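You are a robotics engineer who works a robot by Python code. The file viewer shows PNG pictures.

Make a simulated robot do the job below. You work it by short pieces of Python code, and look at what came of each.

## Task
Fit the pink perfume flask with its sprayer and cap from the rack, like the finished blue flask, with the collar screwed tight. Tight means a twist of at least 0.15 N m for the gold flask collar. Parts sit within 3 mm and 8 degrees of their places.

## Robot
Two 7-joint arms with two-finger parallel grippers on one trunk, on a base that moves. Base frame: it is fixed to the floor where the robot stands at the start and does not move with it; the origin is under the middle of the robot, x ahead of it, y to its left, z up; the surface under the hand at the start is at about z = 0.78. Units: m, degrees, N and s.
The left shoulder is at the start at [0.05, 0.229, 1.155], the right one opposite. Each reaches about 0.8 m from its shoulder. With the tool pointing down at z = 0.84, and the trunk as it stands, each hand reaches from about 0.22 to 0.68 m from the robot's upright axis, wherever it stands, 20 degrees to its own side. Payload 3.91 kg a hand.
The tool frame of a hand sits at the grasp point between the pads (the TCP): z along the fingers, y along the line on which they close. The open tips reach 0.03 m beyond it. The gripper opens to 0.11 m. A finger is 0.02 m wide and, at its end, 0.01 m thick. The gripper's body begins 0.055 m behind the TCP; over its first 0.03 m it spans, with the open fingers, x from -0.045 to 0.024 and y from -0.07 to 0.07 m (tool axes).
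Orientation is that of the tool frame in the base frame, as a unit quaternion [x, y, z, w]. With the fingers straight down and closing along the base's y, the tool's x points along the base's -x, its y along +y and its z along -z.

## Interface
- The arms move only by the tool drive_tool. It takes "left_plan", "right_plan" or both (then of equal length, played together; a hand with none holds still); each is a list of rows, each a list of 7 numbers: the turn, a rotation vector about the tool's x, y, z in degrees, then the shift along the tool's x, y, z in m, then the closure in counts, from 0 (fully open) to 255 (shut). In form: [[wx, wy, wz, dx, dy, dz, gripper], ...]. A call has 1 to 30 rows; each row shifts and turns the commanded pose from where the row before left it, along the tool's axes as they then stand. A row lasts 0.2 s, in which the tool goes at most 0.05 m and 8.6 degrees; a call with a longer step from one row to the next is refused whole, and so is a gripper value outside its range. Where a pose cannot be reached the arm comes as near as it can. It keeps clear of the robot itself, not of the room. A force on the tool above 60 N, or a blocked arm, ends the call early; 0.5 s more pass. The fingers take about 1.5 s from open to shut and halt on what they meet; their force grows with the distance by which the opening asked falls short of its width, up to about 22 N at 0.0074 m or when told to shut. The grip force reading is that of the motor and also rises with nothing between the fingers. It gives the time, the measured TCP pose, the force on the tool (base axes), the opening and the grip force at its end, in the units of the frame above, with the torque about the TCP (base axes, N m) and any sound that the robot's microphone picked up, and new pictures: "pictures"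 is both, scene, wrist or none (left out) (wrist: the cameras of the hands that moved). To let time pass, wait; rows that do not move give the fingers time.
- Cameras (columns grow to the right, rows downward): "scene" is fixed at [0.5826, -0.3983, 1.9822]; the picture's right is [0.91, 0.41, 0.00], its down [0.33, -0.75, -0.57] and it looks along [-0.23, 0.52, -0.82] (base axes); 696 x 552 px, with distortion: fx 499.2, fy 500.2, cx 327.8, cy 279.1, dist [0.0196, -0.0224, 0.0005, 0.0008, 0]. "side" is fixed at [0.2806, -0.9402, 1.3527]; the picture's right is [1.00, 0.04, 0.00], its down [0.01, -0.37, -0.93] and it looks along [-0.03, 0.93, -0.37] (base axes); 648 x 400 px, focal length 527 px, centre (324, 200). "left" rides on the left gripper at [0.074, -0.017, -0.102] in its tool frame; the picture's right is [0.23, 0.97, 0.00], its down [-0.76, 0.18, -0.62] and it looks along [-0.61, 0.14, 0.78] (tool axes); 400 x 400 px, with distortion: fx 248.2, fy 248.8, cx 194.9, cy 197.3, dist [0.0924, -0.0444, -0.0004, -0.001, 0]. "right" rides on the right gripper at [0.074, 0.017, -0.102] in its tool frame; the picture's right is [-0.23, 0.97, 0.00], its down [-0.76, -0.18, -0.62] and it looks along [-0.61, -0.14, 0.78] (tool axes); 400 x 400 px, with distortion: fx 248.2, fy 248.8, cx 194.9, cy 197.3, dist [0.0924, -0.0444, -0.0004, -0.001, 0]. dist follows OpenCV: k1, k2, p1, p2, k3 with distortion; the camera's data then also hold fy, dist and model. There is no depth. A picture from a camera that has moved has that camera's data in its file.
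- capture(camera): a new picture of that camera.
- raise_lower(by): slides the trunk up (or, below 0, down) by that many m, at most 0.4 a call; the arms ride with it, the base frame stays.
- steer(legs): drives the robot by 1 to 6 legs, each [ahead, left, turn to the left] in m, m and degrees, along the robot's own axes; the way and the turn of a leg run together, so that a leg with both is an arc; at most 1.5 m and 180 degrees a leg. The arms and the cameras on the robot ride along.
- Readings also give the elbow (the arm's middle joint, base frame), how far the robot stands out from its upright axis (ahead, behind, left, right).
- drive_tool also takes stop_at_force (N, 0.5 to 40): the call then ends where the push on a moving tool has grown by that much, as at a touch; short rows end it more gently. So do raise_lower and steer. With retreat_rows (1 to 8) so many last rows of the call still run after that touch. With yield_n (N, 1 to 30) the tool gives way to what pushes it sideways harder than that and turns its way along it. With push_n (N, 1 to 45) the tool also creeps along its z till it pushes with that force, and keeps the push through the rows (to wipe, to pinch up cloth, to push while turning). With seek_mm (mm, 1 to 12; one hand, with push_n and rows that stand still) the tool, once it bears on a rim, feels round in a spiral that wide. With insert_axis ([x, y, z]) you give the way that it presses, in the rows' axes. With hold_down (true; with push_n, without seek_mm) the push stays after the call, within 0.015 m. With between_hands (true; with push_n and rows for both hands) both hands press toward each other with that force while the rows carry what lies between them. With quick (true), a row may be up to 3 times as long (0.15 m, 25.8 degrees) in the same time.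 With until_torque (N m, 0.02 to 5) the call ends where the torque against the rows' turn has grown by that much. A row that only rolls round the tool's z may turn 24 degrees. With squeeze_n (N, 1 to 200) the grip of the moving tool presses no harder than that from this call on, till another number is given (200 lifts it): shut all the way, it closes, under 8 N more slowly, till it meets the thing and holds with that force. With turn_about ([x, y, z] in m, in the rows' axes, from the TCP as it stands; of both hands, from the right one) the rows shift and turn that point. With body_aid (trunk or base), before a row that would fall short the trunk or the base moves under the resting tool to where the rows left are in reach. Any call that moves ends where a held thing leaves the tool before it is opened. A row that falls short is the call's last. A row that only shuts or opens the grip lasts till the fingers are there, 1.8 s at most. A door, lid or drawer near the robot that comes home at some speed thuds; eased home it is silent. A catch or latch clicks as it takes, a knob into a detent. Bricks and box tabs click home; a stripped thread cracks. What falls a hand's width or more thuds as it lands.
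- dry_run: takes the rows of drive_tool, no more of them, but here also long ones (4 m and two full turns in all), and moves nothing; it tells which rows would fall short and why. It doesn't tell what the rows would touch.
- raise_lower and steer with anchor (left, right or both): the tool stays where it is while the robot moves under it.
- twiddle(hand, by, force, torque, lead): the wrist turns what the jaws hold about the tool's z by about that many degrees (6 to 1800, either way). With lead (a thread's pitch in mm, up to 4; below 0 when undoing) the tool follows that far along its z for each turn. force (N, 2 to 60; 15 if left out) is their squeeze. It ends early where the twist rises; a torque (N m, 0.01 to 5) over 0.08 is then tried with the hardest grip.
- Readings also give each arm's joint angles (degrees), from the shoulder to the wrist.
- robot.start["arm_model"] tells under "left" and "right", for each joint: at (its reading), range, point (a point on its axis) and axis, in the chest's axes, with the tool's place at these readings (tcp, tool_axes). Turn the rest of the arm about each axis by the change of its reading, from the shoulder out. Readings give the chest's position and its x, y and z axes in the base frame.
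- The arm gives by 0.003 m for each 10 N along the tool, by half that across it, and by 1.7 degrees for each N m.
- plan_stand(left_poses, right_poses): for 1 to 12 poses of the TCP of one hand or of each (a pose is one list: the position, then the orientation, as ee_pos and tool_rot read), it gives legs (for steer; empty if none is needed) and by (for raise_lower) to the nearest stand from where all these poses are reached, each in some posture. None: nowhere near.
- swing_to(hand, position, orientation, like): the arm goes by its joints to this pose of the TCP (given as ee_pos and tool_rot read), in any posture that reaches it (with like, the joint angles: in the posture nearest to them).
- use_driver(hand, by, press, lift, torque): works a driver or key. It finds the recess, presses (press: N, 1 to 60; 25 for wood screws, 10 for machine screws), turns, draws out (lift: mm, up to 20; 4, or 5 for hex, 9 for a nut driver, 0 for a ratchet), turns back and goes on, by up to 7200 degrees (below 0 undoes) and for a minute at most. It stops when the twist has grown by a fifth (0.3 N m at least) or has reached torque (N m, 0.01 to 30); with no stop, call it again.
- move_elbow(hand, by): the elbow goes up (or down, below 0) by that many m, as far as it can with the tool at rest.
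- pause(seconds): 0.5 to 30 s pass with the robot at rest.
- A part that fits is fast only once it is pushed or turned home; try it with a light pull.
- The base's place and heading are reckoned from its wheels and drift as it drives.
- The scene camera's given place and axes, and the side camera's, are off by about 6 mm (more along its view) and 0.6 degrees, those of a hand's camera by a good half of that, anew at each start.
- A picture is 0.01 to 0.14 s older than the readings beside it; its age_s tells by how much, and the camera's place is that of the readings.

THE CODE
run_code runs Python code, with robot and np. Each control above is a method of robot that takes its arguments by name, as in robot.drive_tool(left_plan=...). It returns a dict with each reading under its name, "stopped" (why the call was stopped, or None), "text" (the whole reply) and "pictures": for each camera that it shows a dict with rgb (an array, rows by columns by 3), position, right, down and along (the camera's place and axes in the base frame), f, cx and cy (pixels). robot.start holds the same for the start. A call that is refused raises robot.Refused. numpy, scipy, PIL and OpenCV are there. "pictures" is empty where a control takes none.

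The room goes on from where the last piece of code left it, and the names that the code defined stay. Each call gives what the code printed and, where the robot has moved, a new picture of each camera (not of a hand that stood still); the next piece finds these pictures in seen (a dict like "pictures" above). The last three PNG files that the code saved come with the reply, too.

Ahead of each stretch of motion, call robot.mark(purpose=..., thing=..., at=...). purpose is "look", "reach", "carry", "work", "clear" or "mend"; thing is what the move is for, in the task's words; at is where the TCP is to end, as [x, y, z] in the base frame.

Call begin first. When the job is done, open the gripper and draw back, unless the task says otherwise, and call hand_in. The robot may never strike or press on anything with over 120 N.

Request:
begin()

```text
The code runs in /workdir/runs/start0.
time: 0.0
left_ee_pos: [0.4038, 0.1065, 1.0613]
left_tool_rot: [-0.001, 1.0, 0.0, 0.0]
left_force: [0.3, 0.8, -0.2]
left_torque: [-0.01, 0.01, -0.02]
left_opening: 0.1101
left_gripper_force: 0.1
left_joint angles: [110.8, 34.8, -96.4, 109.3, -72.1, 89.7, -106.4]
left_elbow: [0.3, 0.3911, 1.2472]
right_ee_pos: [0.4052, -0.2779, 1.1582]
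right_tool_rot: [0.0, 1.0, 0.0, 0.0]
right_force: [0.3, 0.4, -0.4]
right_torque: [-0.02, -0.01, 0.02]
right_opening: 0.11
right_gripper_force: 0.1
right_joint angles: [-20.9, 136.7, 33.7, 103.9, -47.3, 83.8, -146.0]
right_elbow: [0.1505, -0.4344, 1.3695]
trunk travel left (down, up): [-0.375, 0.128]
robot x, y, heading: [-0.0017, 0.0009, -0.1]
stands out: [0.453, 0.295, 0.45, 0.508]
chest position: [-0.0007, -0.0009, 1.1532]
chest axes: [[1.0, 0.0, 0.0], [0.0, 1.0, 0.0], [0.0, 0.0, 1.0]]
at 0 s; pictures: scene, right, left, side
```

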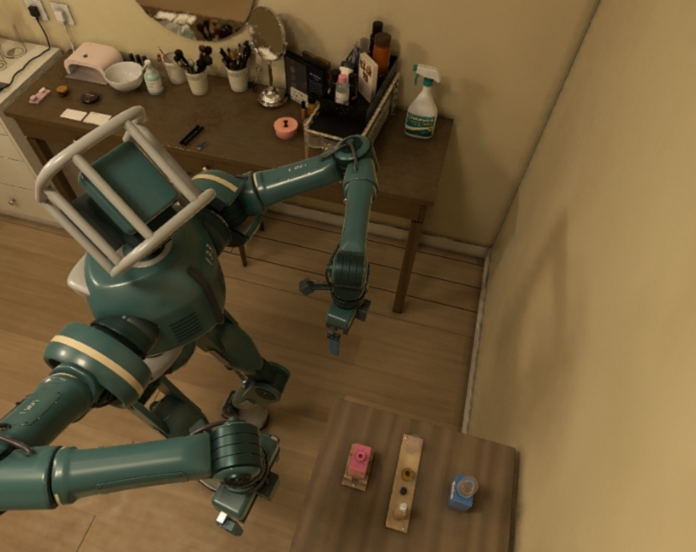

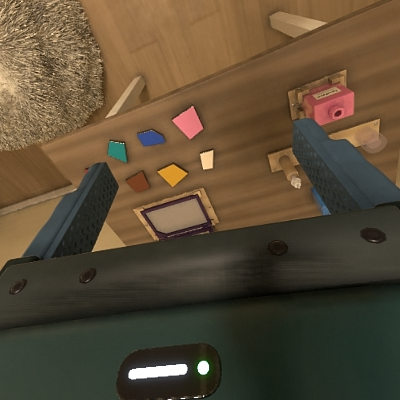

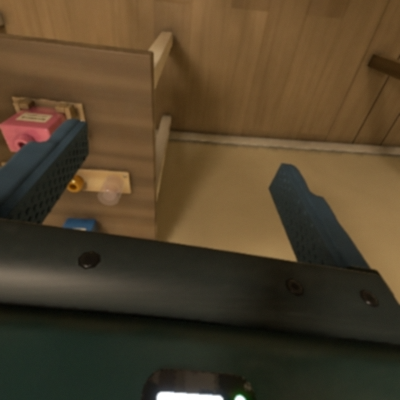

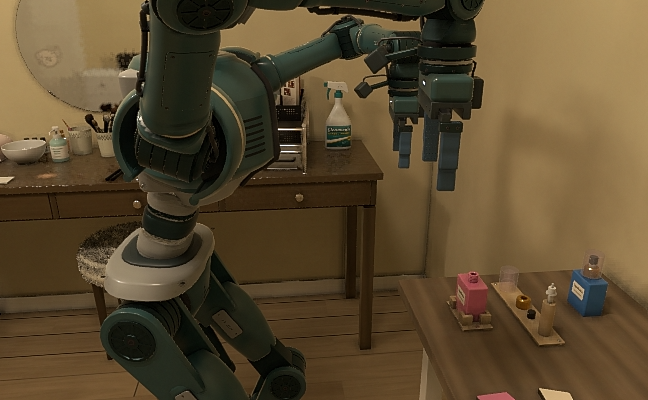

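```python
from PIL import Image
import cv2
S=robot.start
print(S.keys())
P=S['pictures']
for k,v in P.items(): print(k,{a:b for a,b in v.items() if a!='rgb'})
def crop(p,box,s,name):
    im=Image.fromarray(p['rgb']).crop(box); im=im.resize((im.width*s,im.height*s),Image.BICUBIC); im.save(name)
crop(P['scene'],(320,410,500,552),6,'a.png')
crop(P['side'],(435,235,625,360),6,'b.png')
crop(P['right'],(250,50,400,230),6,'c.png')
print(S['arm_model'])
```

```text
dict_keys(['stopped', 'text', 'time', 'left_ee_pos', 'left_tool_rot', 'left_force', 'left_torque', 'left_opening', 'left_gripper_force', 'left_joint angles', 'left_elbow', 'right_ee_pos', 'right_tool_rot', 'right_force', 'right_torque', 'right_opening', 'right_gripper_force', 'right_joint angles', 'right_elbow', 'trunk travel left (down, up)', 'robot x, y, heading', 'stands out', 'chest position', 'chest axes', 'pictures', 'arm_model'])
scene {'position': array([ 0.5826, -0.3983,  1.9822]), 'right': array([0.9141, 0.4056, 0.    ]), 'down': array([ 0.3331, -0.7508, -0.5703]), 'along': array([-0.2313,  0.5213, -0.8214]), 'f': 499.2, 'cx': 327.8, 'cy': 279.1, 'fy': 500.2, 'dist': array([ 0.0196, -0.0224,  0.0005,  0.0008,  0.    ]), 'model': 'radial', 'age_s': 0.092}
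right {'position': array([ 0.3313, -0.2605,  1.2609]), 'right': array([2.280e-01, 9.737e-01, 4.000e-04]), 'down': array([ 0.7611, -0.1785,  0.6236]), 'along': array([ 0.6072, -0.1419, -0.7818]), 'f': 248.2, 'cx': 194.9, 'cy': 197.3, 'fy': 248.8, 'dist': array([ 0.0924, -0.0444, -0.0004, -0.001 ,  0.    ]), 'model': 'radial', 'age_s': 0.024}
left {'position': array([0.3294, 0.0891, 1.1637]), 'right': array([-0.2283,  0.9736, -0.0014]), 'down': array([0.7605, 0.1792, 0.6242]), 'along': array([ 0.6079,  0.1415, -0.7813]), 'f': 248.2, 'cx': 194.9, 'cy': 197.3, 'fy': 248.8, 'dist': array([ 0.0924, -0.0444, -0.0004, -0.001 ,  0.    ]), 'model': 'radial', 'age_s': 0.024}
side {'position': array([ 0.2806, -0.9402,  1.3527]), 'right': array([0.9994, 0.0353, 0.    ]), 'down': array([ 0.0129, -0.3654, -0.9308]), 'along': array([-0.0329,  0.9302, -0.3656]), 'f': 527.0, 'cx': 324.0, 'cy': 200.0, 'age_s': 0.068}
{'left': {'at': [110.81, 34.79, -96.43, 109.33, -72.14, 89.69, -106.39], 'range': [[-66.0, 170.0], [-23.0, 147.0], [-147.0, 147.0], [2.0, 144.0], [-164.0, 164.0], [-115.0, 115.0], [-172.0, 172.0]], 'point': [[0.05, 0.1646, 0.0], [0.05, 0.229, 0.0], [0.1214, 0.2821, 0.0271], [0.2994, 0.3896, 0.0924], [0.3448, 0.3029, 0.098], [0.4027, 0.1073, 0.097], [0.4027, 0.1073, 0.042]], 'axis': [[0.0, -1.0, 0.0], [-0.3553, 0.0, 0.9347], [-0.7676, -0.5706, -0.2918], [0.2934, 0.092, -0.9516], [-0.2836, 0.9589, 0.0052], [0.9589, 0.2836, 0.0007], [-0.0007, -0.0001, 1.0]], 'slides': [False, False, False, False, False, False, False], 'tcp': [0.4028, 0.1073, -0.093], 'tool_axes': [[-1.0, -0.0016, -0.0007], [-0.0016, 1.0, 0.0001], [0.0007, 0.0001, -1.0]]}, 'right': {'at': [-20.91, 136.7, 33.66, 103.9, -47.3, 83.84, -145.96], 'range': [[-66.0, 170.0], [-23.0, 147.0], [-147.0, 147.0], [2.0, 144.0],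 [-164.0, 164.0], [-115.0, 115.0], [-172.0, 172.0]], 'point': [[0.05, -0.1646, 0.0], [0.05, -0.229, 0.0], [0.0742, -0.2928, 0.0632], [0.1488, -0.4335, 0.2119], [0.2373, -0.3915, 0.2151], [0.4054, -0.278, 0.1933], [0.4054, -0.278, 0.1383]], 'axis': [[0.0, -1.0, 0.0], [-0.9342, 0.0, 0.3568], [0.2597, -0.6858, 0.6799], [-0.3141, 0.6058, 0.731], [0.8241, 0.5563, -0.1069], [-0.5595, 0.8289, 0.0005], [0.0, 0.0006, -1.0]], 'slides': [False, False, False, False, False, False, False], 'tcp': [0.4054, -0.2779, 0.0033], 'tool_axes': [[-1.0, 0.0003, 0.0], [0.0003, 1.0, 0.0006], [0.0, 0.0006, -1.0]]}}
at 0 s; pictures: a.png, b.png, c.png
```

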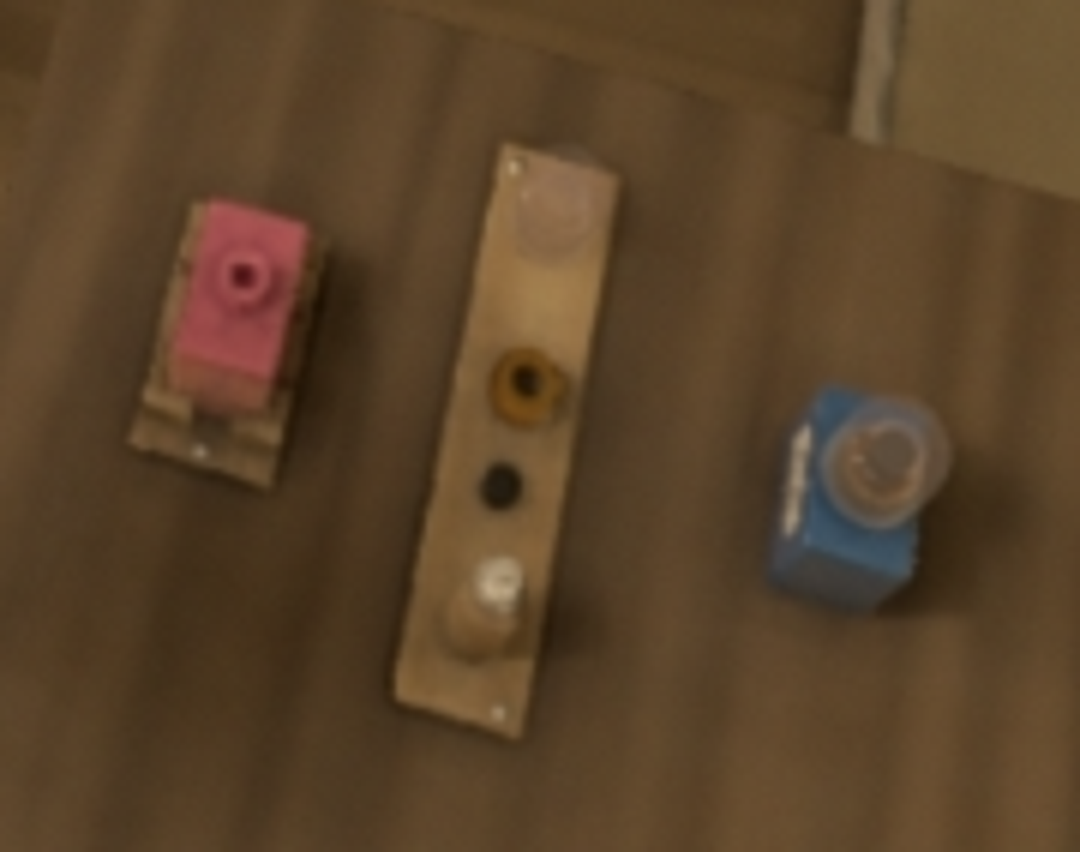

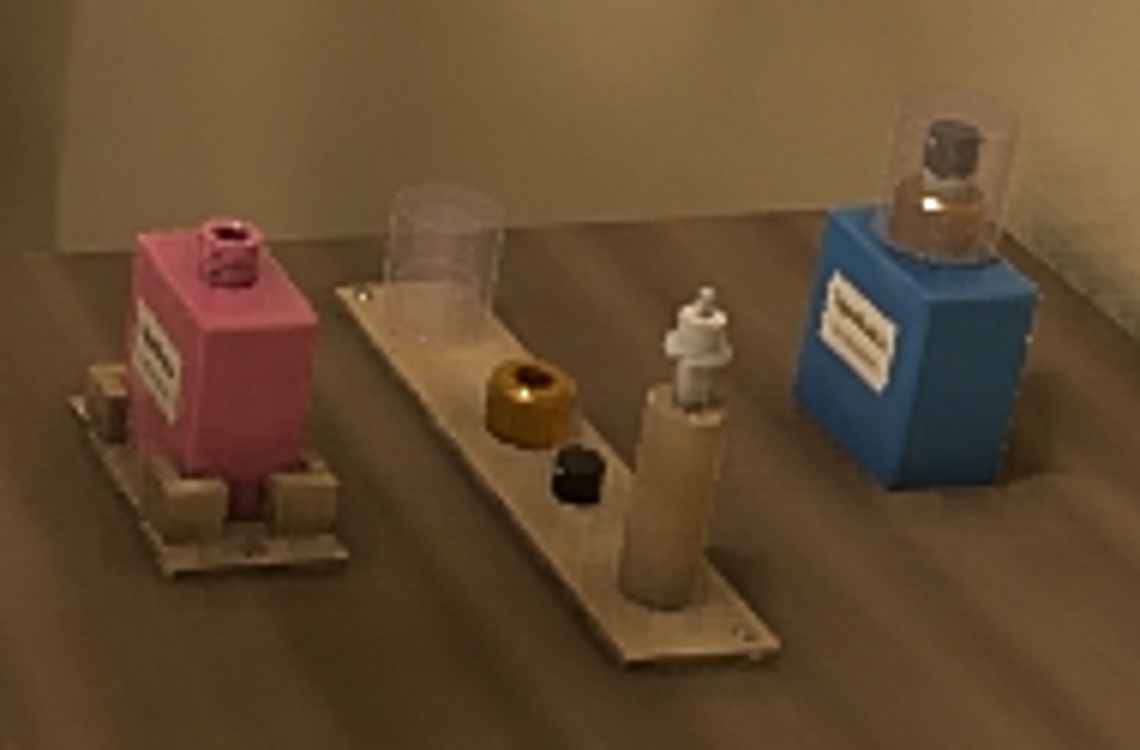

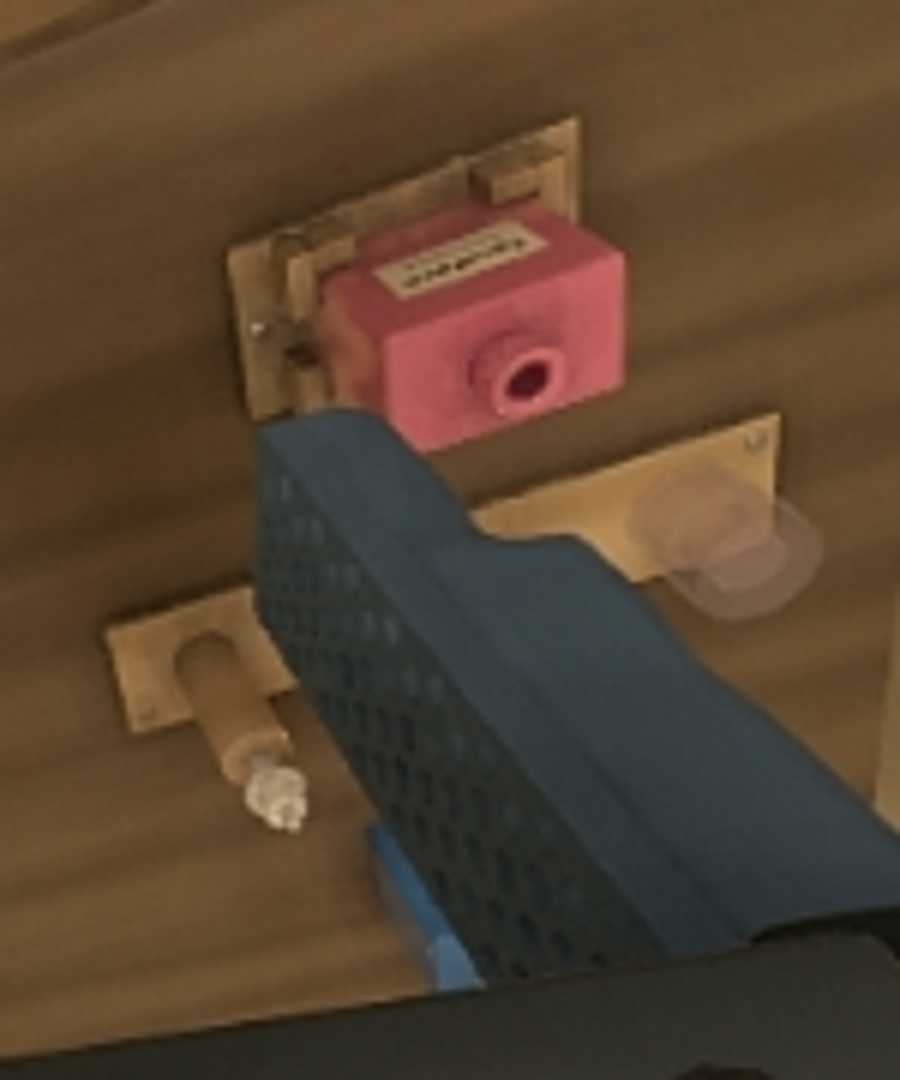

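```python
def cap(cam,n=1):
    ps=[]
    for i in range(n):
        r=robot.capture(camera=cam)
        ps.append(r['pictures'][cam] if 'pictures' in r else r)
    p=dict(ps[-1]); p['rgb']=np.mean([q['rgb'].astype(float) for q in ps],0).round().astype(np.uint8)
    return p
A={c:cap(c,6) for c in ['scene','side','left','right']}
from PIL import ImageDraw
def zoom(p,box,s,name=None,grid=10,gain=1.0,pts=None):
    a=np.clip(p['rgb'].astype(float)*gain,0,255).astype(np.uint8)
    im=Image.fromarray(a).crop(box); im=im.resize((im.width*s,im.height*s),Image.BICUBIC)
    d=ImageDraw.Draw(im)
    if grid:
        for x in range((box[0]//grid+1)*grid,box[2],grid):
            X=(x-box[0]+0.5)*s; d.line([(X,0),(X,8)],fill=(255,255,0)); d.text((X+2,8),str(x),fill=(255,255,0))
        for y in range((box[1]//grid+1)*grid,box[3],grid):
            Y=(y-box[1]+0.5)*s; d.line([(0,Y),(8,Y)],fill=(255,255,0)); d.text((10,Y-5),str(y),fill=(255,255,0))
    if pts is not None:
        for (u,v) in pts:
            X=(u-box[0]+0.5)*s;Y=(v-box[1]+0.5)*s
            d.ellipse([X-1.5,Y-1.5,X+1.5,Y+1.5],fill=(0,255,0))
    if name: im.save(name)
    return im
zoom(A['side'],(440,255,570,355),10,'a.png',gain=1.4)
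zoom(A['side'],(560,240,620,325),12,'b.png',gain=1.4)
zoom(A['left'],(0,85,140,240),8,'c.png',gain=1.3)
```

```text
at 0 s; pictures: a.png, b.png, c.png
```

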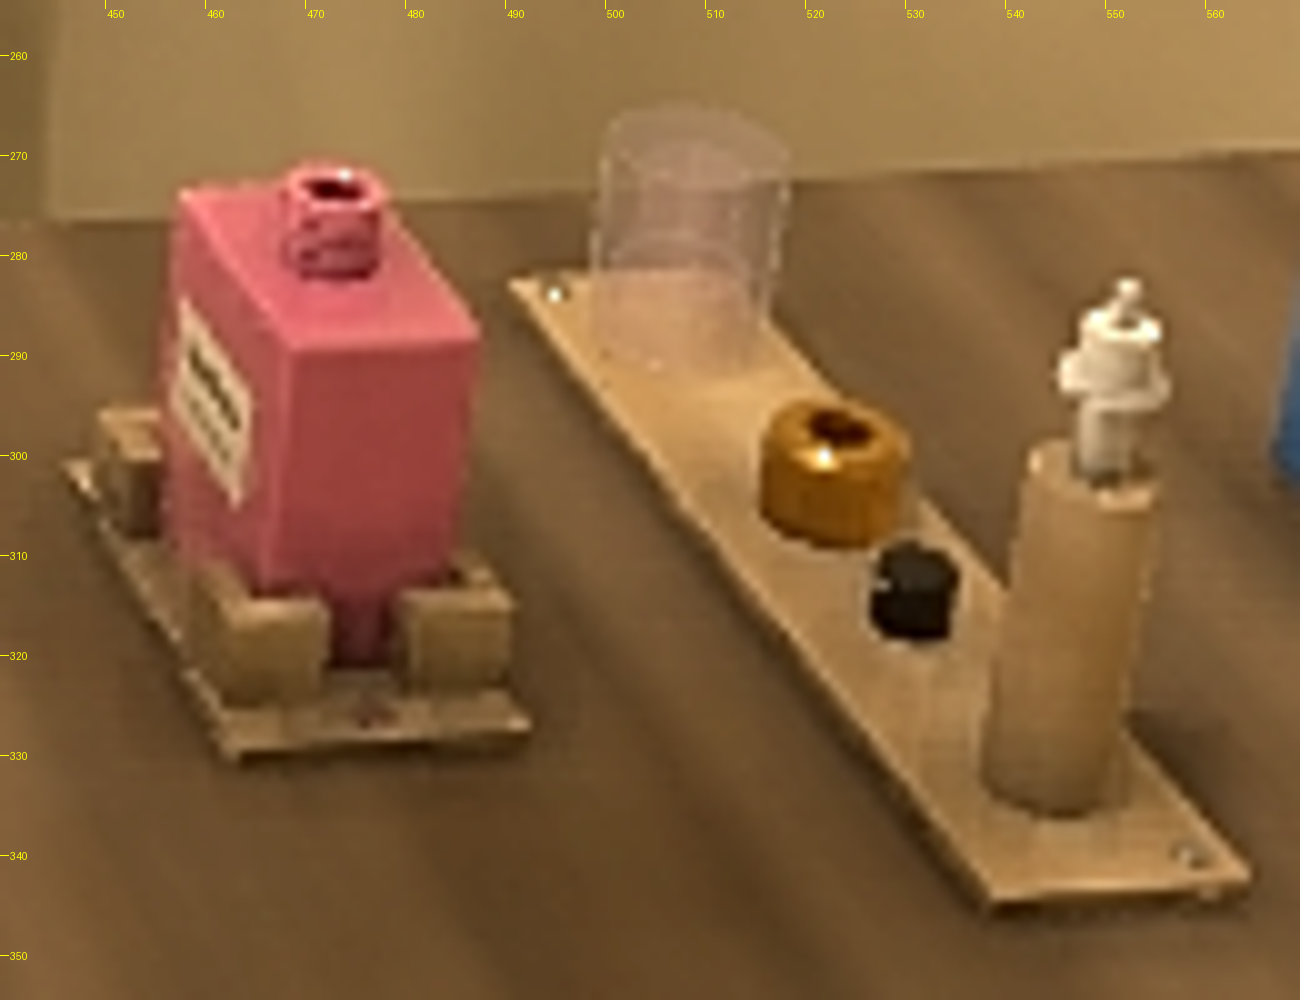

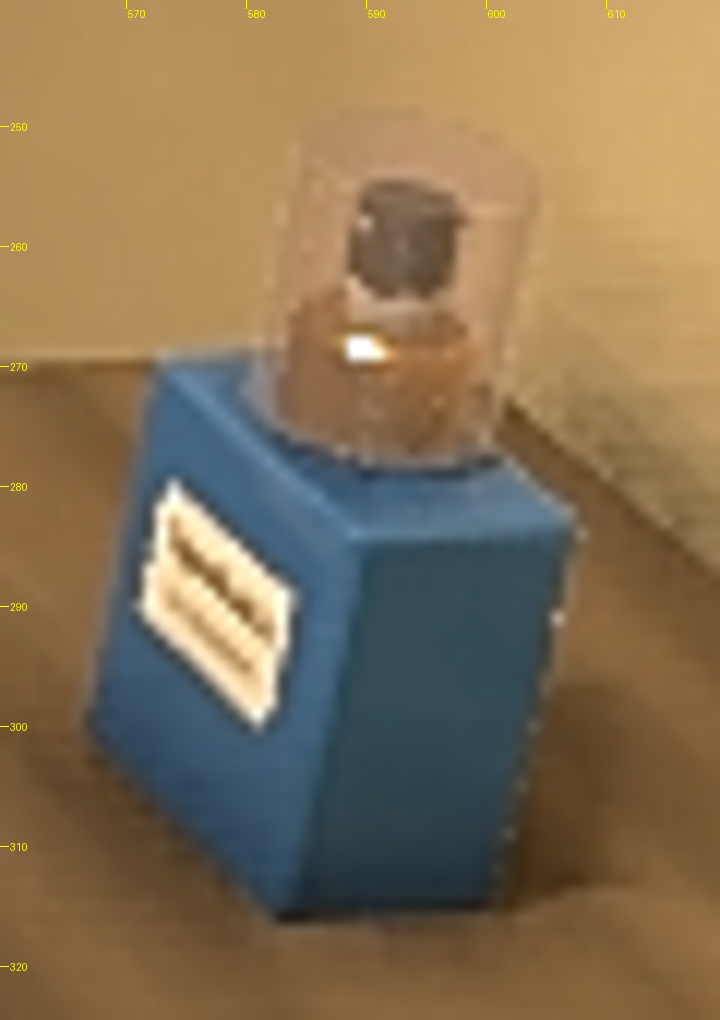

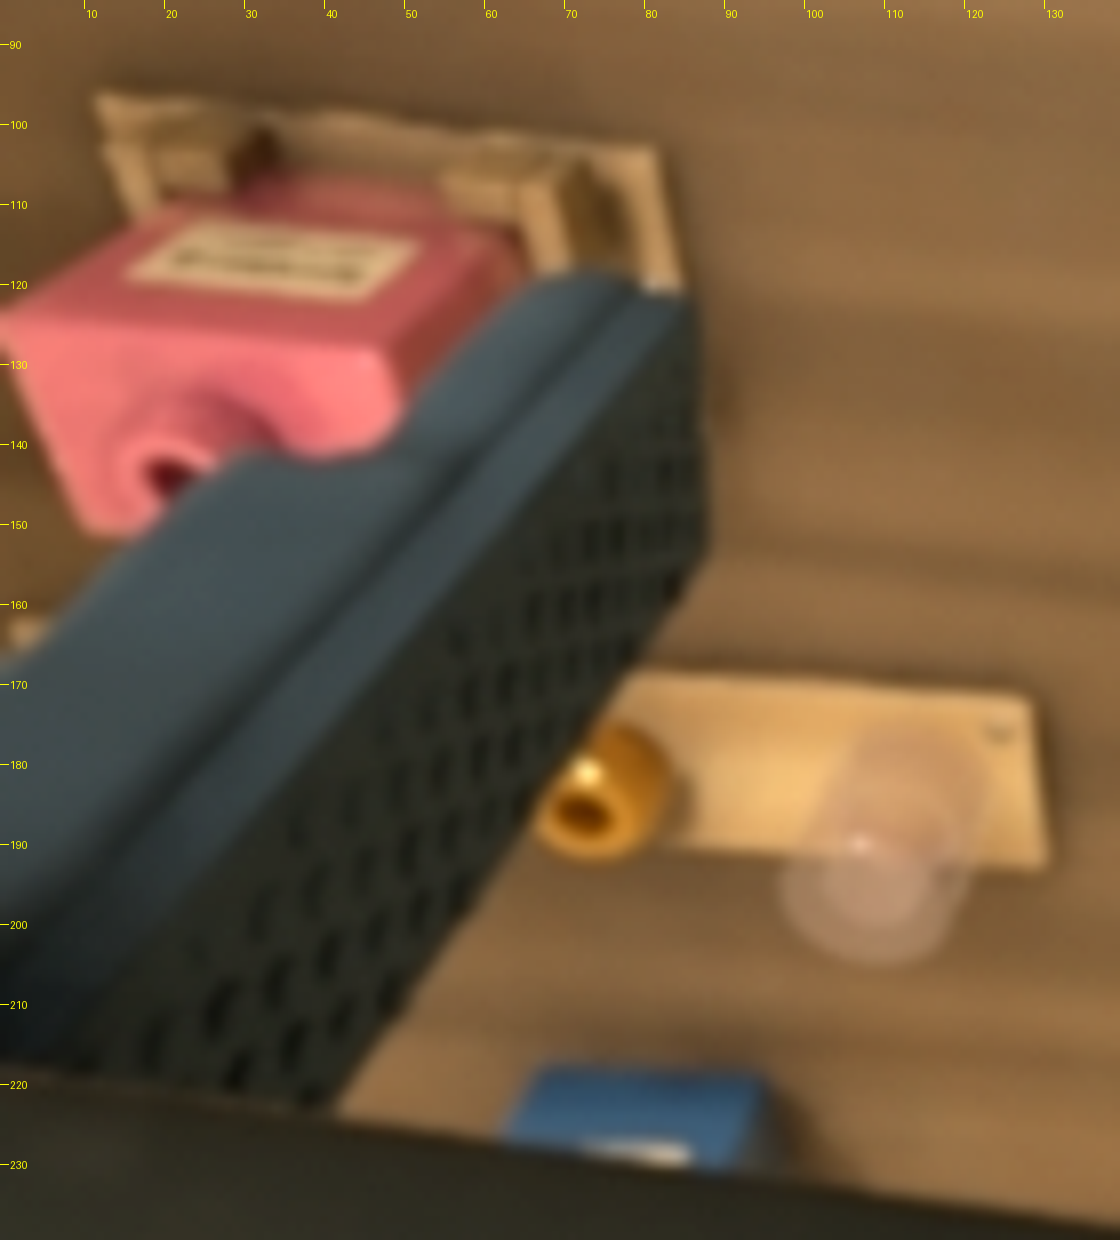

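```python
zoom(A['scene'],(335,425,435,540),10,'a.png',gain=1.5)
zoom(A['right'],(260,60,395,200),8,'b.png',gain=1.3)
zoom(A['scene'],(435,465,495,520),12,'c.png',gain=1.5)
```

```text
at 0 s; pictures: a.png, b.png, c.png
```

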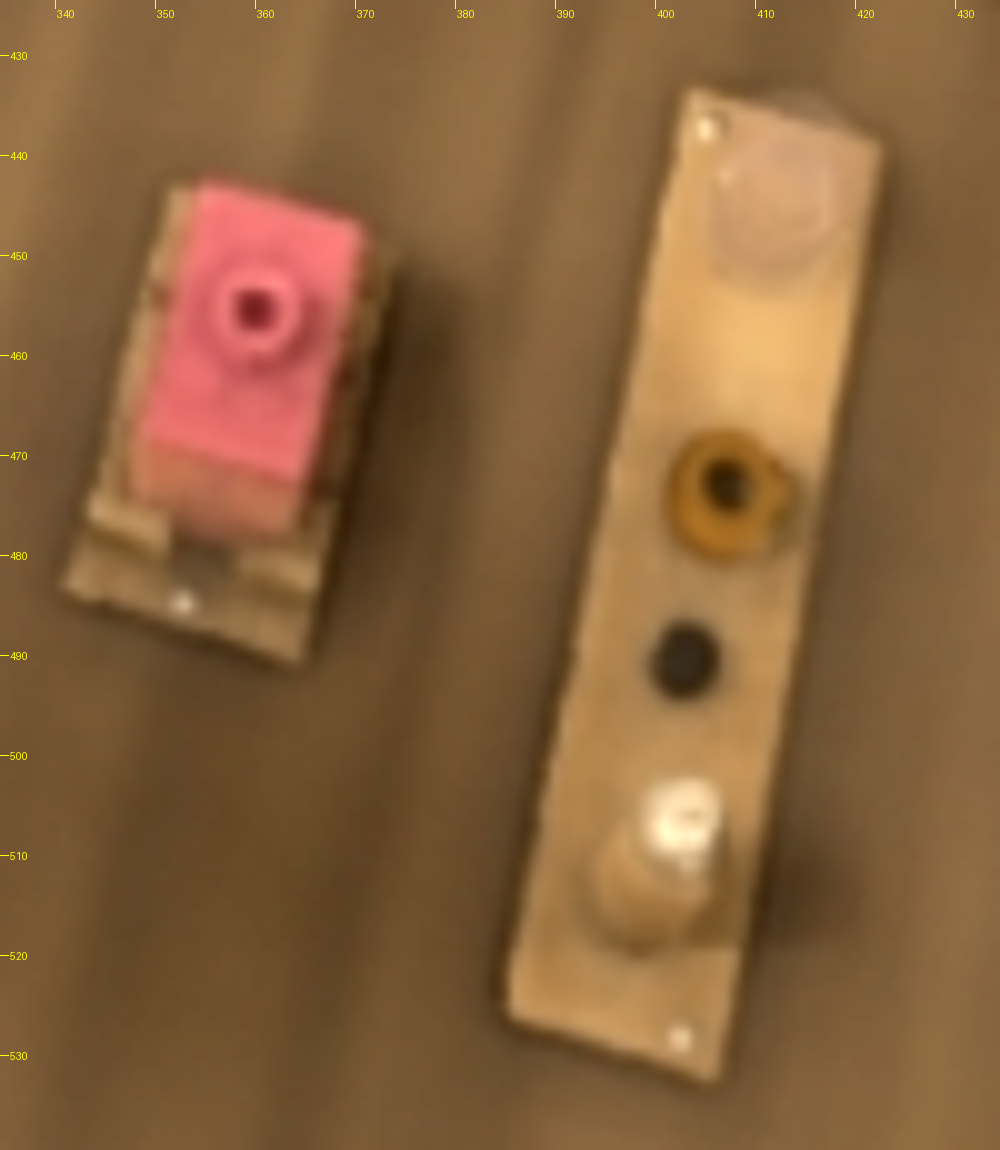

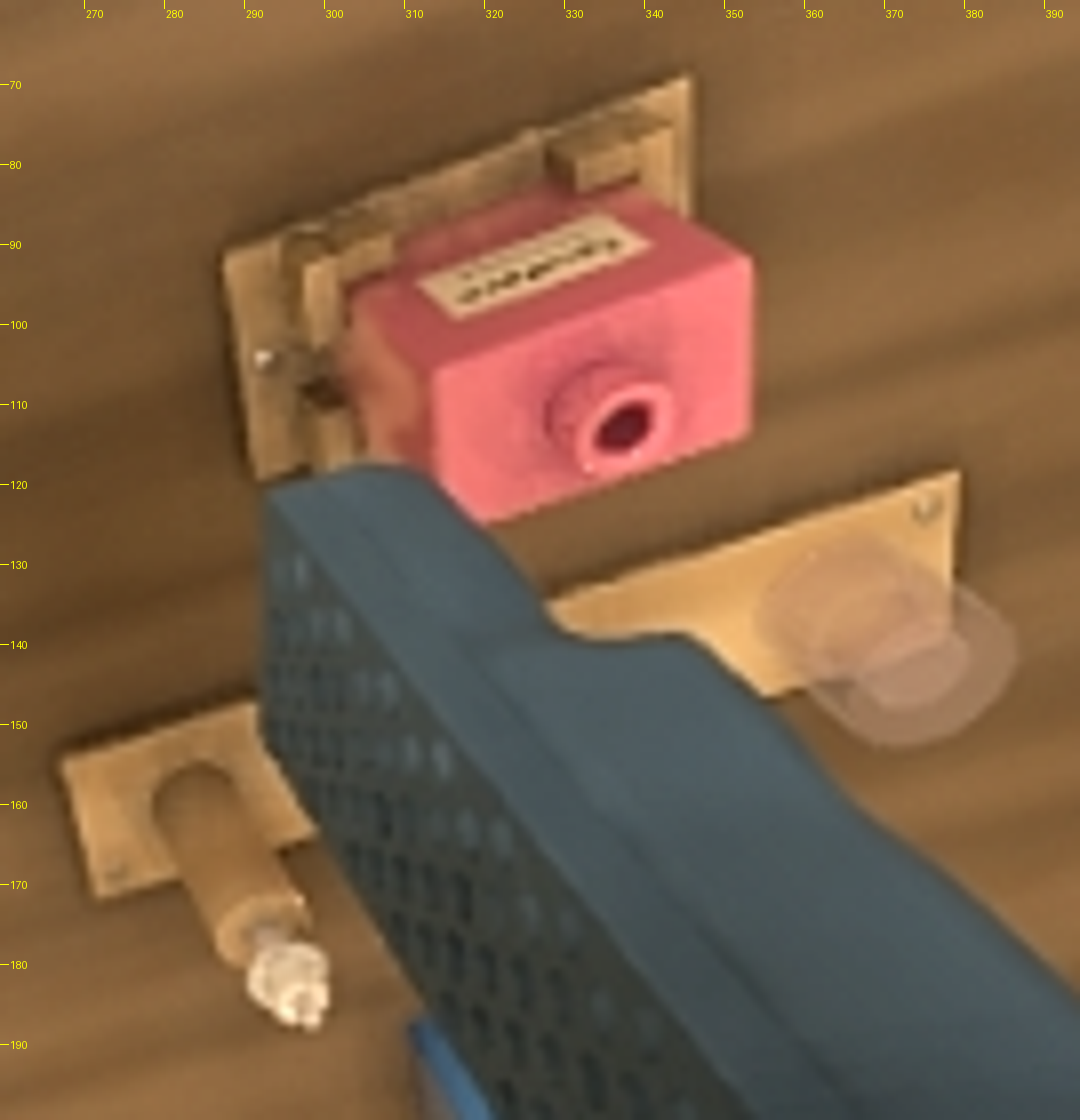

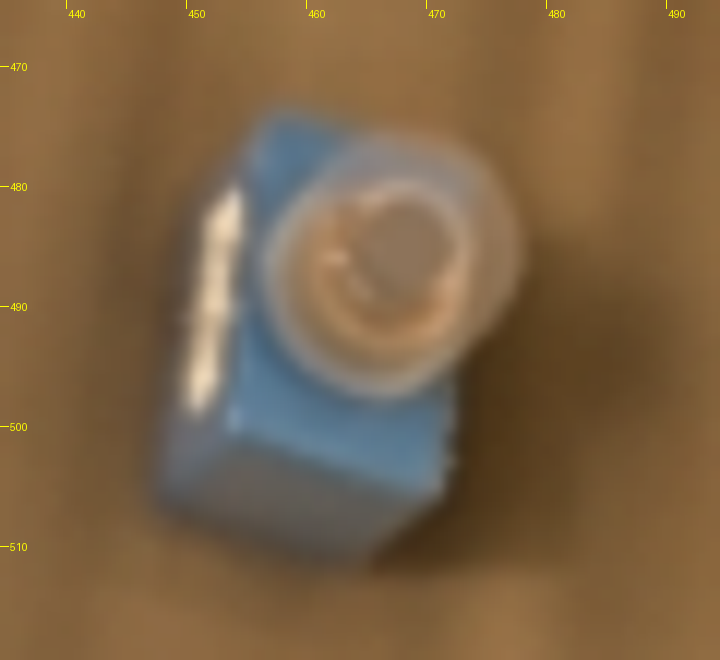

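```python
from scipy.spatial.transform import Rotation as Rot
from scipy.optimize import least_squares
def camR(p): 
    R=np.array([p['right'],p['down'],p['along']]).T
    U,_,Vt=np.linalg.svd(R); return U@Vt
def proj(p,X,corr=None):
    R=camR(p); c=np.array(p['position'],float)
    if corr is not None:
        c=c+R@corr[:3]; R=R@Rot.from_rotvec(corr[3:6]).as_matrix()
    q=(np.atleast_2d(X)-c)@R
    x=q[:,0]/q[:,2]; y=q[:,1]/q[:,2]
    if 'dist' in p and p['dist'] is not None:
        k1,k2,p1,p2,k3=p['dist']; r2=x*x+y*y; g=1+k1*r2+k2*r2**2+k3*r2**3
        x,y=x*g+2*p1*x*y+p2*(r2+2*x*x), y*g+p1*(r2+2*y*y)+2*p2*x*y
    return np.c_[p['f']*x+p['cx'],p.get('fy',p['f'])*y+p['cy']]
def ray(p,uv,corr=None):
    R=camR(p); c=np.array(p['position'],float)
    if corr is not None:
        c=c+R@corr[:3]; R=R@Rot.from_rotvec(corr[3:6]).as_matrix()
    K=np.array([[p['f'],0,p['cx']],[0,p.get('fy',p['f']),p['cy']],[0,0,1]])
    d=np.array(p['dist'],float) if p.get('dist') is not None else np.zeros(5)
    n=cv2.undistortPointsIter(np.array(uv,float).reshape(-1,1,2),K,d,None,None,(3,50,1e-9)).reshape(-1,2)
    D=np.c_[n,np.ones(len(n))]@R.T
    return c,D/np.linalg.norm(D,axis=1)[:,None]
def onz(p,uv,z,corr=None):
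    c,D=ray(p,uv,corr); return c+D*((z-c[2])/D[:,2])[:,None]
def px(box,s,d): return {k:(v[0]/s-0.5+box[0],v[1]/s-0.5+box[1]) for k,v in d.items()}
OBS=[]  # (camname, picture, {pt:uv}, sigma)
OBS.append(('side',A['side'],px((440,255),10,dict(neck=(335,188),pmp=(180,192),pmm=(290,347),ppm=(480,335),rmp=(508,282),rmm=(990,897),rpm=(1250,875),s1=(555,293),s2=(1188,853),stem=(1129,285),collar=(838,428),button=(918,560),cap=(698,147),fmm=(228,745),fpm=(530,720),fmp=(62,465),fs=(368,714))),0.5))
OBS.append(('scene',A['scene'],px((335,425),10,dict(neck=(254,309),pmp=(200,178),ppp=(365,225),ppm=(303,480),pmm=(135,432),rmp=(688,87),rpp=(884,143),rpm=(720,1083),rmm=(505,1017),s1=(707,130),s2=(681,1038),stem=(690,812),collar=(728,485),button=(686,655),fmm=(60,588),fpm=(302,665),fs=(182,603))),0.5))
OBS.append(('right',A['right'],px((260,60),8,dict(neck=(623,426),pmm=(432,372),pmp=(754,258),ppp=(752,432),rmp=(961,470),rmm=(60,760),rpm=(98,900),s1=(927,510),s2=(117,873),stem=(312,1019),cap=(925,668),fmm=(222,255),fmp=(690,75),fs=(266,358))),0.5))
OBS.append(('left',A['left'],px((0,85),8,dict(neck=(172,478),pmp=(383,345),ppm=(88,533),rmp=(1032,697),rpp=(1048,868),s1=(998,733),collar=(581,815),cap=(862,895),fmm=(95,93),fmp=(655,147))),0.6))
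CAMS=['side','scene','right','left']
def bundle(OBS,extra=None,verbose=True):
    names=sorted({k for o in OBS for k in o[2]})
    names=[n for n in names if sum(n in o[2] for o in OBS)>=2]
    X0=[]
    for n in names:
        M=np.zeros((3,3));b=np.zeros(3)
        for cn,p,d,s in OBS:
            if n in d:
                c,D=ray(p,[d[n]]);D=D[0];Q=np.eye(3)-np.outer(D,D);M+=Q;b+=Q@c
        X0.append(np.linalg.solve(M,b))
    def unpack(x): return {c:x[6*i:6*i+6] for i,c in enumerate(CAMS)},{n:x[24+3*i:27+3*i] for i,n in enumerate(names)}
    def res(x):
        C,X=unpack(x); r=[]
        for cn,p,d,s in OBS:
            ks=[k for k in d if k in X]
            r.append(((proj(p,np.array([X[k] for k in ks]),C[cn])-np.array([d[k] for k in ks]))/s).ravel())
        for c in CAMS:
            f=1 if c in('side','scene') else 0.55
            r.append(C[c]/(f*np.array([.004,.004,.007,.007,.007,.007])))
        if extra: r.append(np.array(extra(X,C)))
        return np.concatenate(r)
    sol=least_squares(res,np.r_[np.zeros(24),np.ravel(X0)],loss='soft_l1',x_scale=0.001)
    C,X=unpack(sol.x)
    cov=np.linalg.inv(sol.jac.T@sol.jac); sd=np.sqrt(np.diag(cov))
    if verbose:
        for i,n in enumerate(names): print(n,X[n].round(4),(sd[24+3*i:27+3*i]*1000).round(1))
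        for c in CAMS: print(c,(C[c][:3]*1000).round(1),np.degrees(C[c][3:]).round(2))
        for cn,p,d,s in OBS:
            print(cn,{k:tuple((proj(p,X[k],C[cn])[0]-d[k]).round(1).tolist()) for k in d if k in X})
    return C,X
def ex(X,C):
    r=[(X[k][2]-X['rmp'][2])/0.0005 for k in['rmm','rpm','rpp']]
    r+=[(X[k][2]-X['pmp'][2])/0.0005 for k in['pmm','ppm','ppp']]
    r+=[(X[k][2]-X['fmp'][2])/0.0005 for k in['fmm','fpm']]
    return r
C,X=bundle(OBS,ex)
```

```text
button [ 0.6331 -0.0927  0.804 ] [3.4 3.  4.6]
cap [0.6171 0.0073 0.8338] [3.6 2.9 4.4]
collar [ 0.6292 -0.0566  0.8096] [3.4 2.9 4.4]
fmm [ 0.5007 -0.134   0.7893] [2.8 2.7 4.3]
fmp [ 0.4875 -0.0409  0.7893] [2.8 2.8 4.4]
fpm [ 0.5557 -0.1258  0.7894] [3.1 2.9 4.4]
fs [ 0.5263 -0.125   0.79  ] [2.9 2.8 4.5]
neck [ 0.5211 -0.0839  0.8749] [2.8 2.6 3.8]
pmm [ 0.5079 -0.1138  0.8596] [2.7 2.6 3.9]
pmp [ 0.4997 -0.058   0.8596] [2.7 2.7 3.9]
ppm [ 0.5439 -0.1078  0.8596] [2.9 2.7 3.9]
ppp [ 0.5359 -0.0523  0.8595] [2.9 2.8 3.9]
rmm [ 0.6211 -0.1744  0.7893] [3.4 2.8 4.5]
rmp [0.5918 0.0316 0.7893] [3.3 3.  4.5]
rpm [ 0.6679 -0.1668  0.7893] [3.6 2.8 4.5]
rpp [0.6381 0.0382 0.7893] [3.6 3.1 4.5]
s1 [0.5997 0.0248 0.7912] [3.4 3.  4.7]
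s2 [ 0.6584 -0.1624  0.7909] [3.6 2.9 4.5]
stem [ 0.6397 -0.1423  0.8911] [3.3 2.7 3.9]
side [0.2 1.  3.3] [-0.   -0.03  0.07]
scene [0.5 0.5 6.3] [ 0.26 -0.02 -0.44]
right [-2.5  1.1 -1.8] [-0.08 -0.21 -0.08]
left [ 1.7 -0.   0.7] [-0.01  0.04  0.14]
side {'neck': (-0.2, 0.0), 'pmp': (-0.1, -0.2), 'pmm': (-0.2, -0.1), 'ppm': (0.4, -0.3), 'rmp': (0.0, -0.1), 'rmm': (0.1, 0.2), 'rpm': (0.1, 0.2), 's1': (0.2, -0.2), 's2': (-0.1, -0.1), 'stem': (-0.3, 0.1), 'collar': (-0.0, -0.0), 'button': (-0.1, -0.0), 'cap': (-0.5, 0.5), 'fmm': (0.6, -0.0), 'fpm': (0.1, 0.3), 'fmp': (0.4, -0.3), 'fs': (-0.1, 0.1)}
scene {'neck': (-0.4, 0.2), 'pmp': (0.1, 0.3), 'ppp': (-0.2, 0.1), 'ppm': (-0.0, 0.1), 'pmm': (0.2, 0.3), 'rmp': (-0.0, 0.1), 'rpp': (-0.1, 0.0), 'rpm': (-0.2, -0.2), 'rmm': (-0.5, -0.1), 's1': (0.4, -0.5), 's2': (0.3, -0.0), 'stem': (0.2, -0.2), 'collar': (-0.1, 0.1), 'button': (0.1, 0.1), 'fmm': (0.2, 0.2), 'fpm': (-0.0, -0.3), 'fs': (-0.0, -0.2)}
right {'neck': (0.1, 0.2), 'pmm': (0.1, -0.0), 'pmp': (-0.2, -0.5), 'ppp': (0.1, 0.1), 'rmp': (-0.2, -0.4), 'rmm': (0.3, 0.2), 'rpm': (0.0, 0.1), 's1': (-0.3, -0.2), 's2': (-0.2, -0.1), 'stem': (-0.2, 0.3), 'cap': (0.2, 0.6), 'fmm': (0.4, -0.1), 'fmp': (-0.1, -0.4), 'fs': (-0.1, 0.2)}
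left {'neck': (0.1, 0.1), 'pmp': (0.1, 0.4), 'ppm': (0.1, -0.6), 'rmp': (0.1, 0.7), 'rpp': (0.1, 0.2), 's1': (-0.1, -0.3), 'collar': (0.1, 0.1), 'cap': (-0.1, 0.1), 'fmm': (-0.1, -0.6), 'fmp': (-0.1, 0.0)}
at 0 s; pictures: none, as the robot has not moved
```

```python
print('table corner',onz(A['scene'],[(345,399),(517,448),(293,550)],0.785,C['scene']))
print('side',onz(A['side'],[(400,277),(450,398)],0.785,C['side']))
print('blue',onz(A['scene'],[(454,500),(471.5,505.5),(456.5,473.5)],0.856,C['scene']))
print('base',onz(A['scene'],[(250,428),(270,415),(290,380),(215,490)],0.05,C['scene']))
def Rdown(yaw): return Rot.from_euler('z',yaw,degrees=True)*Rot.from_quat([0,1,0,0])
poses=[[0.640,-0.142,0.905],[0.640,-0.142,1.0],[0.629,-0.057,0.823],[0.633,-0.093,0.822],[0.617,0.007,0.84],[0.521,-0.084,0.9],[0.521,-0.084,1.0]]
try:
    r=robot.plan_stand(right_poses=[p+Rdown(8).as_quat().tolist() for p in poses]); print(r['text'] if 'text' in r else r)
except Exception as e: print(e)
zoom(A['scene'],(150,280,420,552),4,'a.png',grid=20,gain=1.6)
zoom(A['side'],(60,180,460,400),3,'b.png',grid=20,gain=1.6)
```

```text
table corner [[ 0.43128728  0.05390599  0.785     ]
 [ 0.84654726  0.11127476  0.785     ]
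 [ 0.46155525 -0.29588026  0.785     ]]
side [[ 0.40734302  0.05637738  0.785     ]
 [ 0.44656336 -0.3042223   0.785     ]]
blue [[ 0.73369576 -0.08054176  0.856     ]
 [ 0.7696872  -0.07578679  0.856     ]
 [ 0.72392631 -0.02690885  0.856     ]]
base [[ 0.04790648  0.0701594   0.05      ]
 [ 0.09436279  0.14786696  0.05      ]
 [ 0.09979107  0.31219277  0.05      ]
 [ 0.04395059 -0.17967095  0.05      ]]
legs: [[0.15, 0.075, 0.0]]
by: 0.0
at 0 s; pictures: scene, side, a.png, b.png
```

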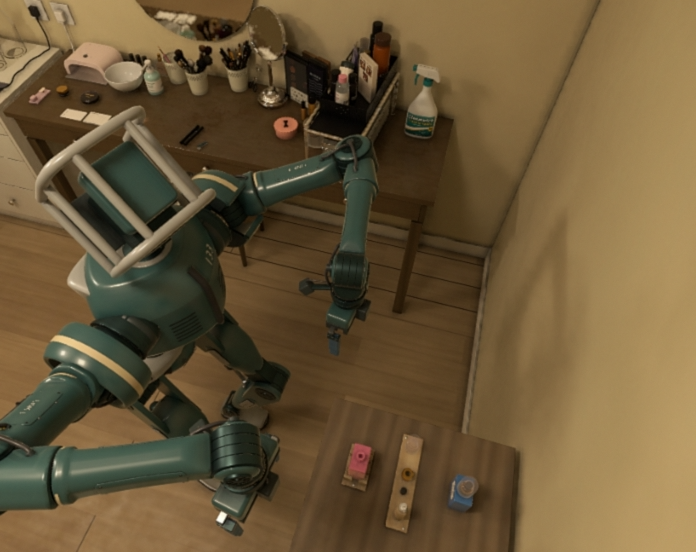

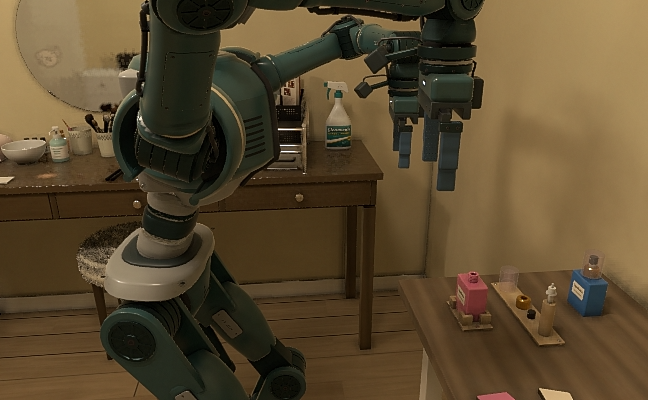

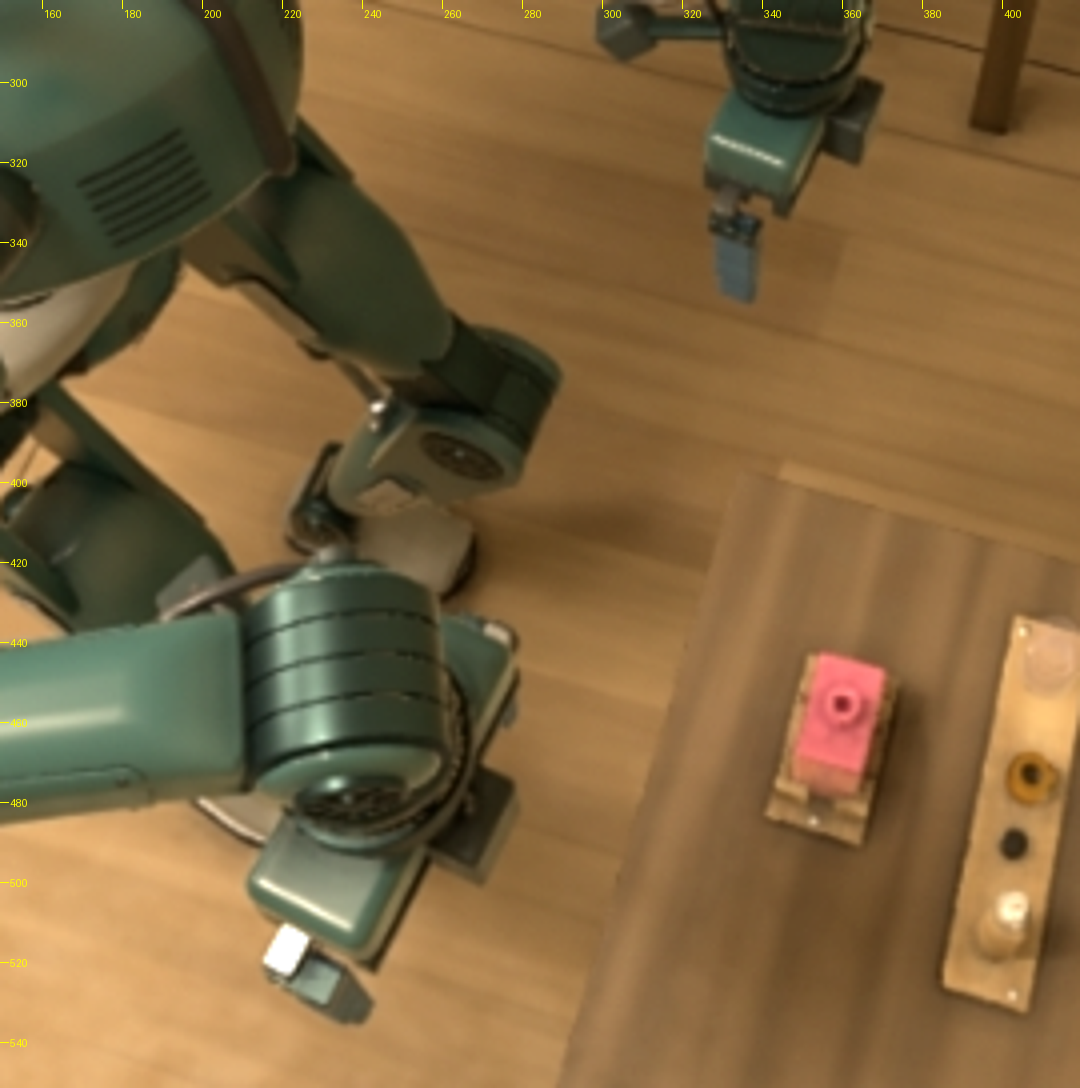

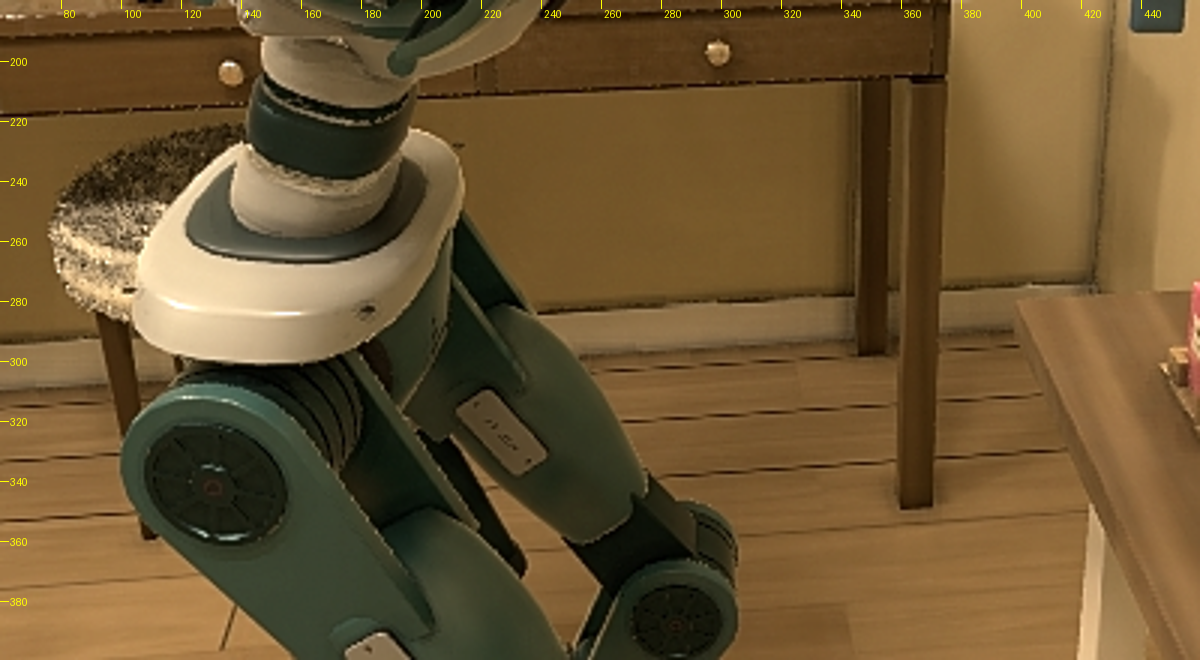

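```python
robot.mark(purpose='reach',thing='sprayer pump in the rack',at=[0.525,-0.203,1.158])
r=robot.steer(legs=[[0.12,0.075,0]])
print(r['text'])
LAST=r
B={c:cap(c,5) for c in ['scene','side','left','right']}
for k,v in B.items(): print(k,v['position'],v['along'])
zoom(B['right'],(0,0,400,260),3,'a.png',grid=20,gain=1.3)
```

```text
time: 1.2
left_ee_pos: [0.5289, 0.1853, 1.0607]
left_tool_rot: [-0.002, 1.0, 0.0, -0.001]
left_force: [1.1, 0.2, -0.3]
left_torque: [-0.02, 0.03, 0.02]
left_opening: 0.1101
left_gripper_force: 0.1
left_joint angles: [110.8, 34.8, -96.4, 109.3, -72.1, 89.7, -106.5]
left_elbow: [0.421, 0.4661, 1.244]
right_ee_pos: [0.5326, -0.1997, 1.1582]
right_tool_rot: [-0.001, 1.0, -0.001, -0.002]
right_force: [0.3, -0.6, 0.2]
right_torque: [-0.01, 0.03, 0.0]
right_opening: 0.11
right_gripper_force: 0.1
right_joint angles: [-21.0, 136.8, 33.7, 103.8, -47.3, 83.9, -146.0]
right_elbow: [0.2728, -0.356, 1.3667]
trunk travel left (down, up): [-0.375, 0.128]
robot x, y, heading: [0.1243, 0.0778, 0.3]
stands out: [0.456, 0.295, 0.451, 0.506]
chest position: [0.125, 0.0775, 1.1548]
chest axes: [[1.0, 0.0014, -0.0023], [-0.0014, 1.0, -0.0014], [0.0023, 0.0014, 1.0]]
scene [ 0.5826 -0.3983  1.9822] [-0.2313  0.5213 -0.8214]
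side [ 0.2806 -0.9402  1.3527] [-0.0329  0.9302 -0.3656]
left [0.4553 0.1665 1.1632] [ 0.604   0.1431 -0.784 ]
right [ 0.4573 -0.1824  1.2611] [ 0.6048 -0.1413 -0.7837]
at 1 s; pictures: scene, right, left, side, a.png
```

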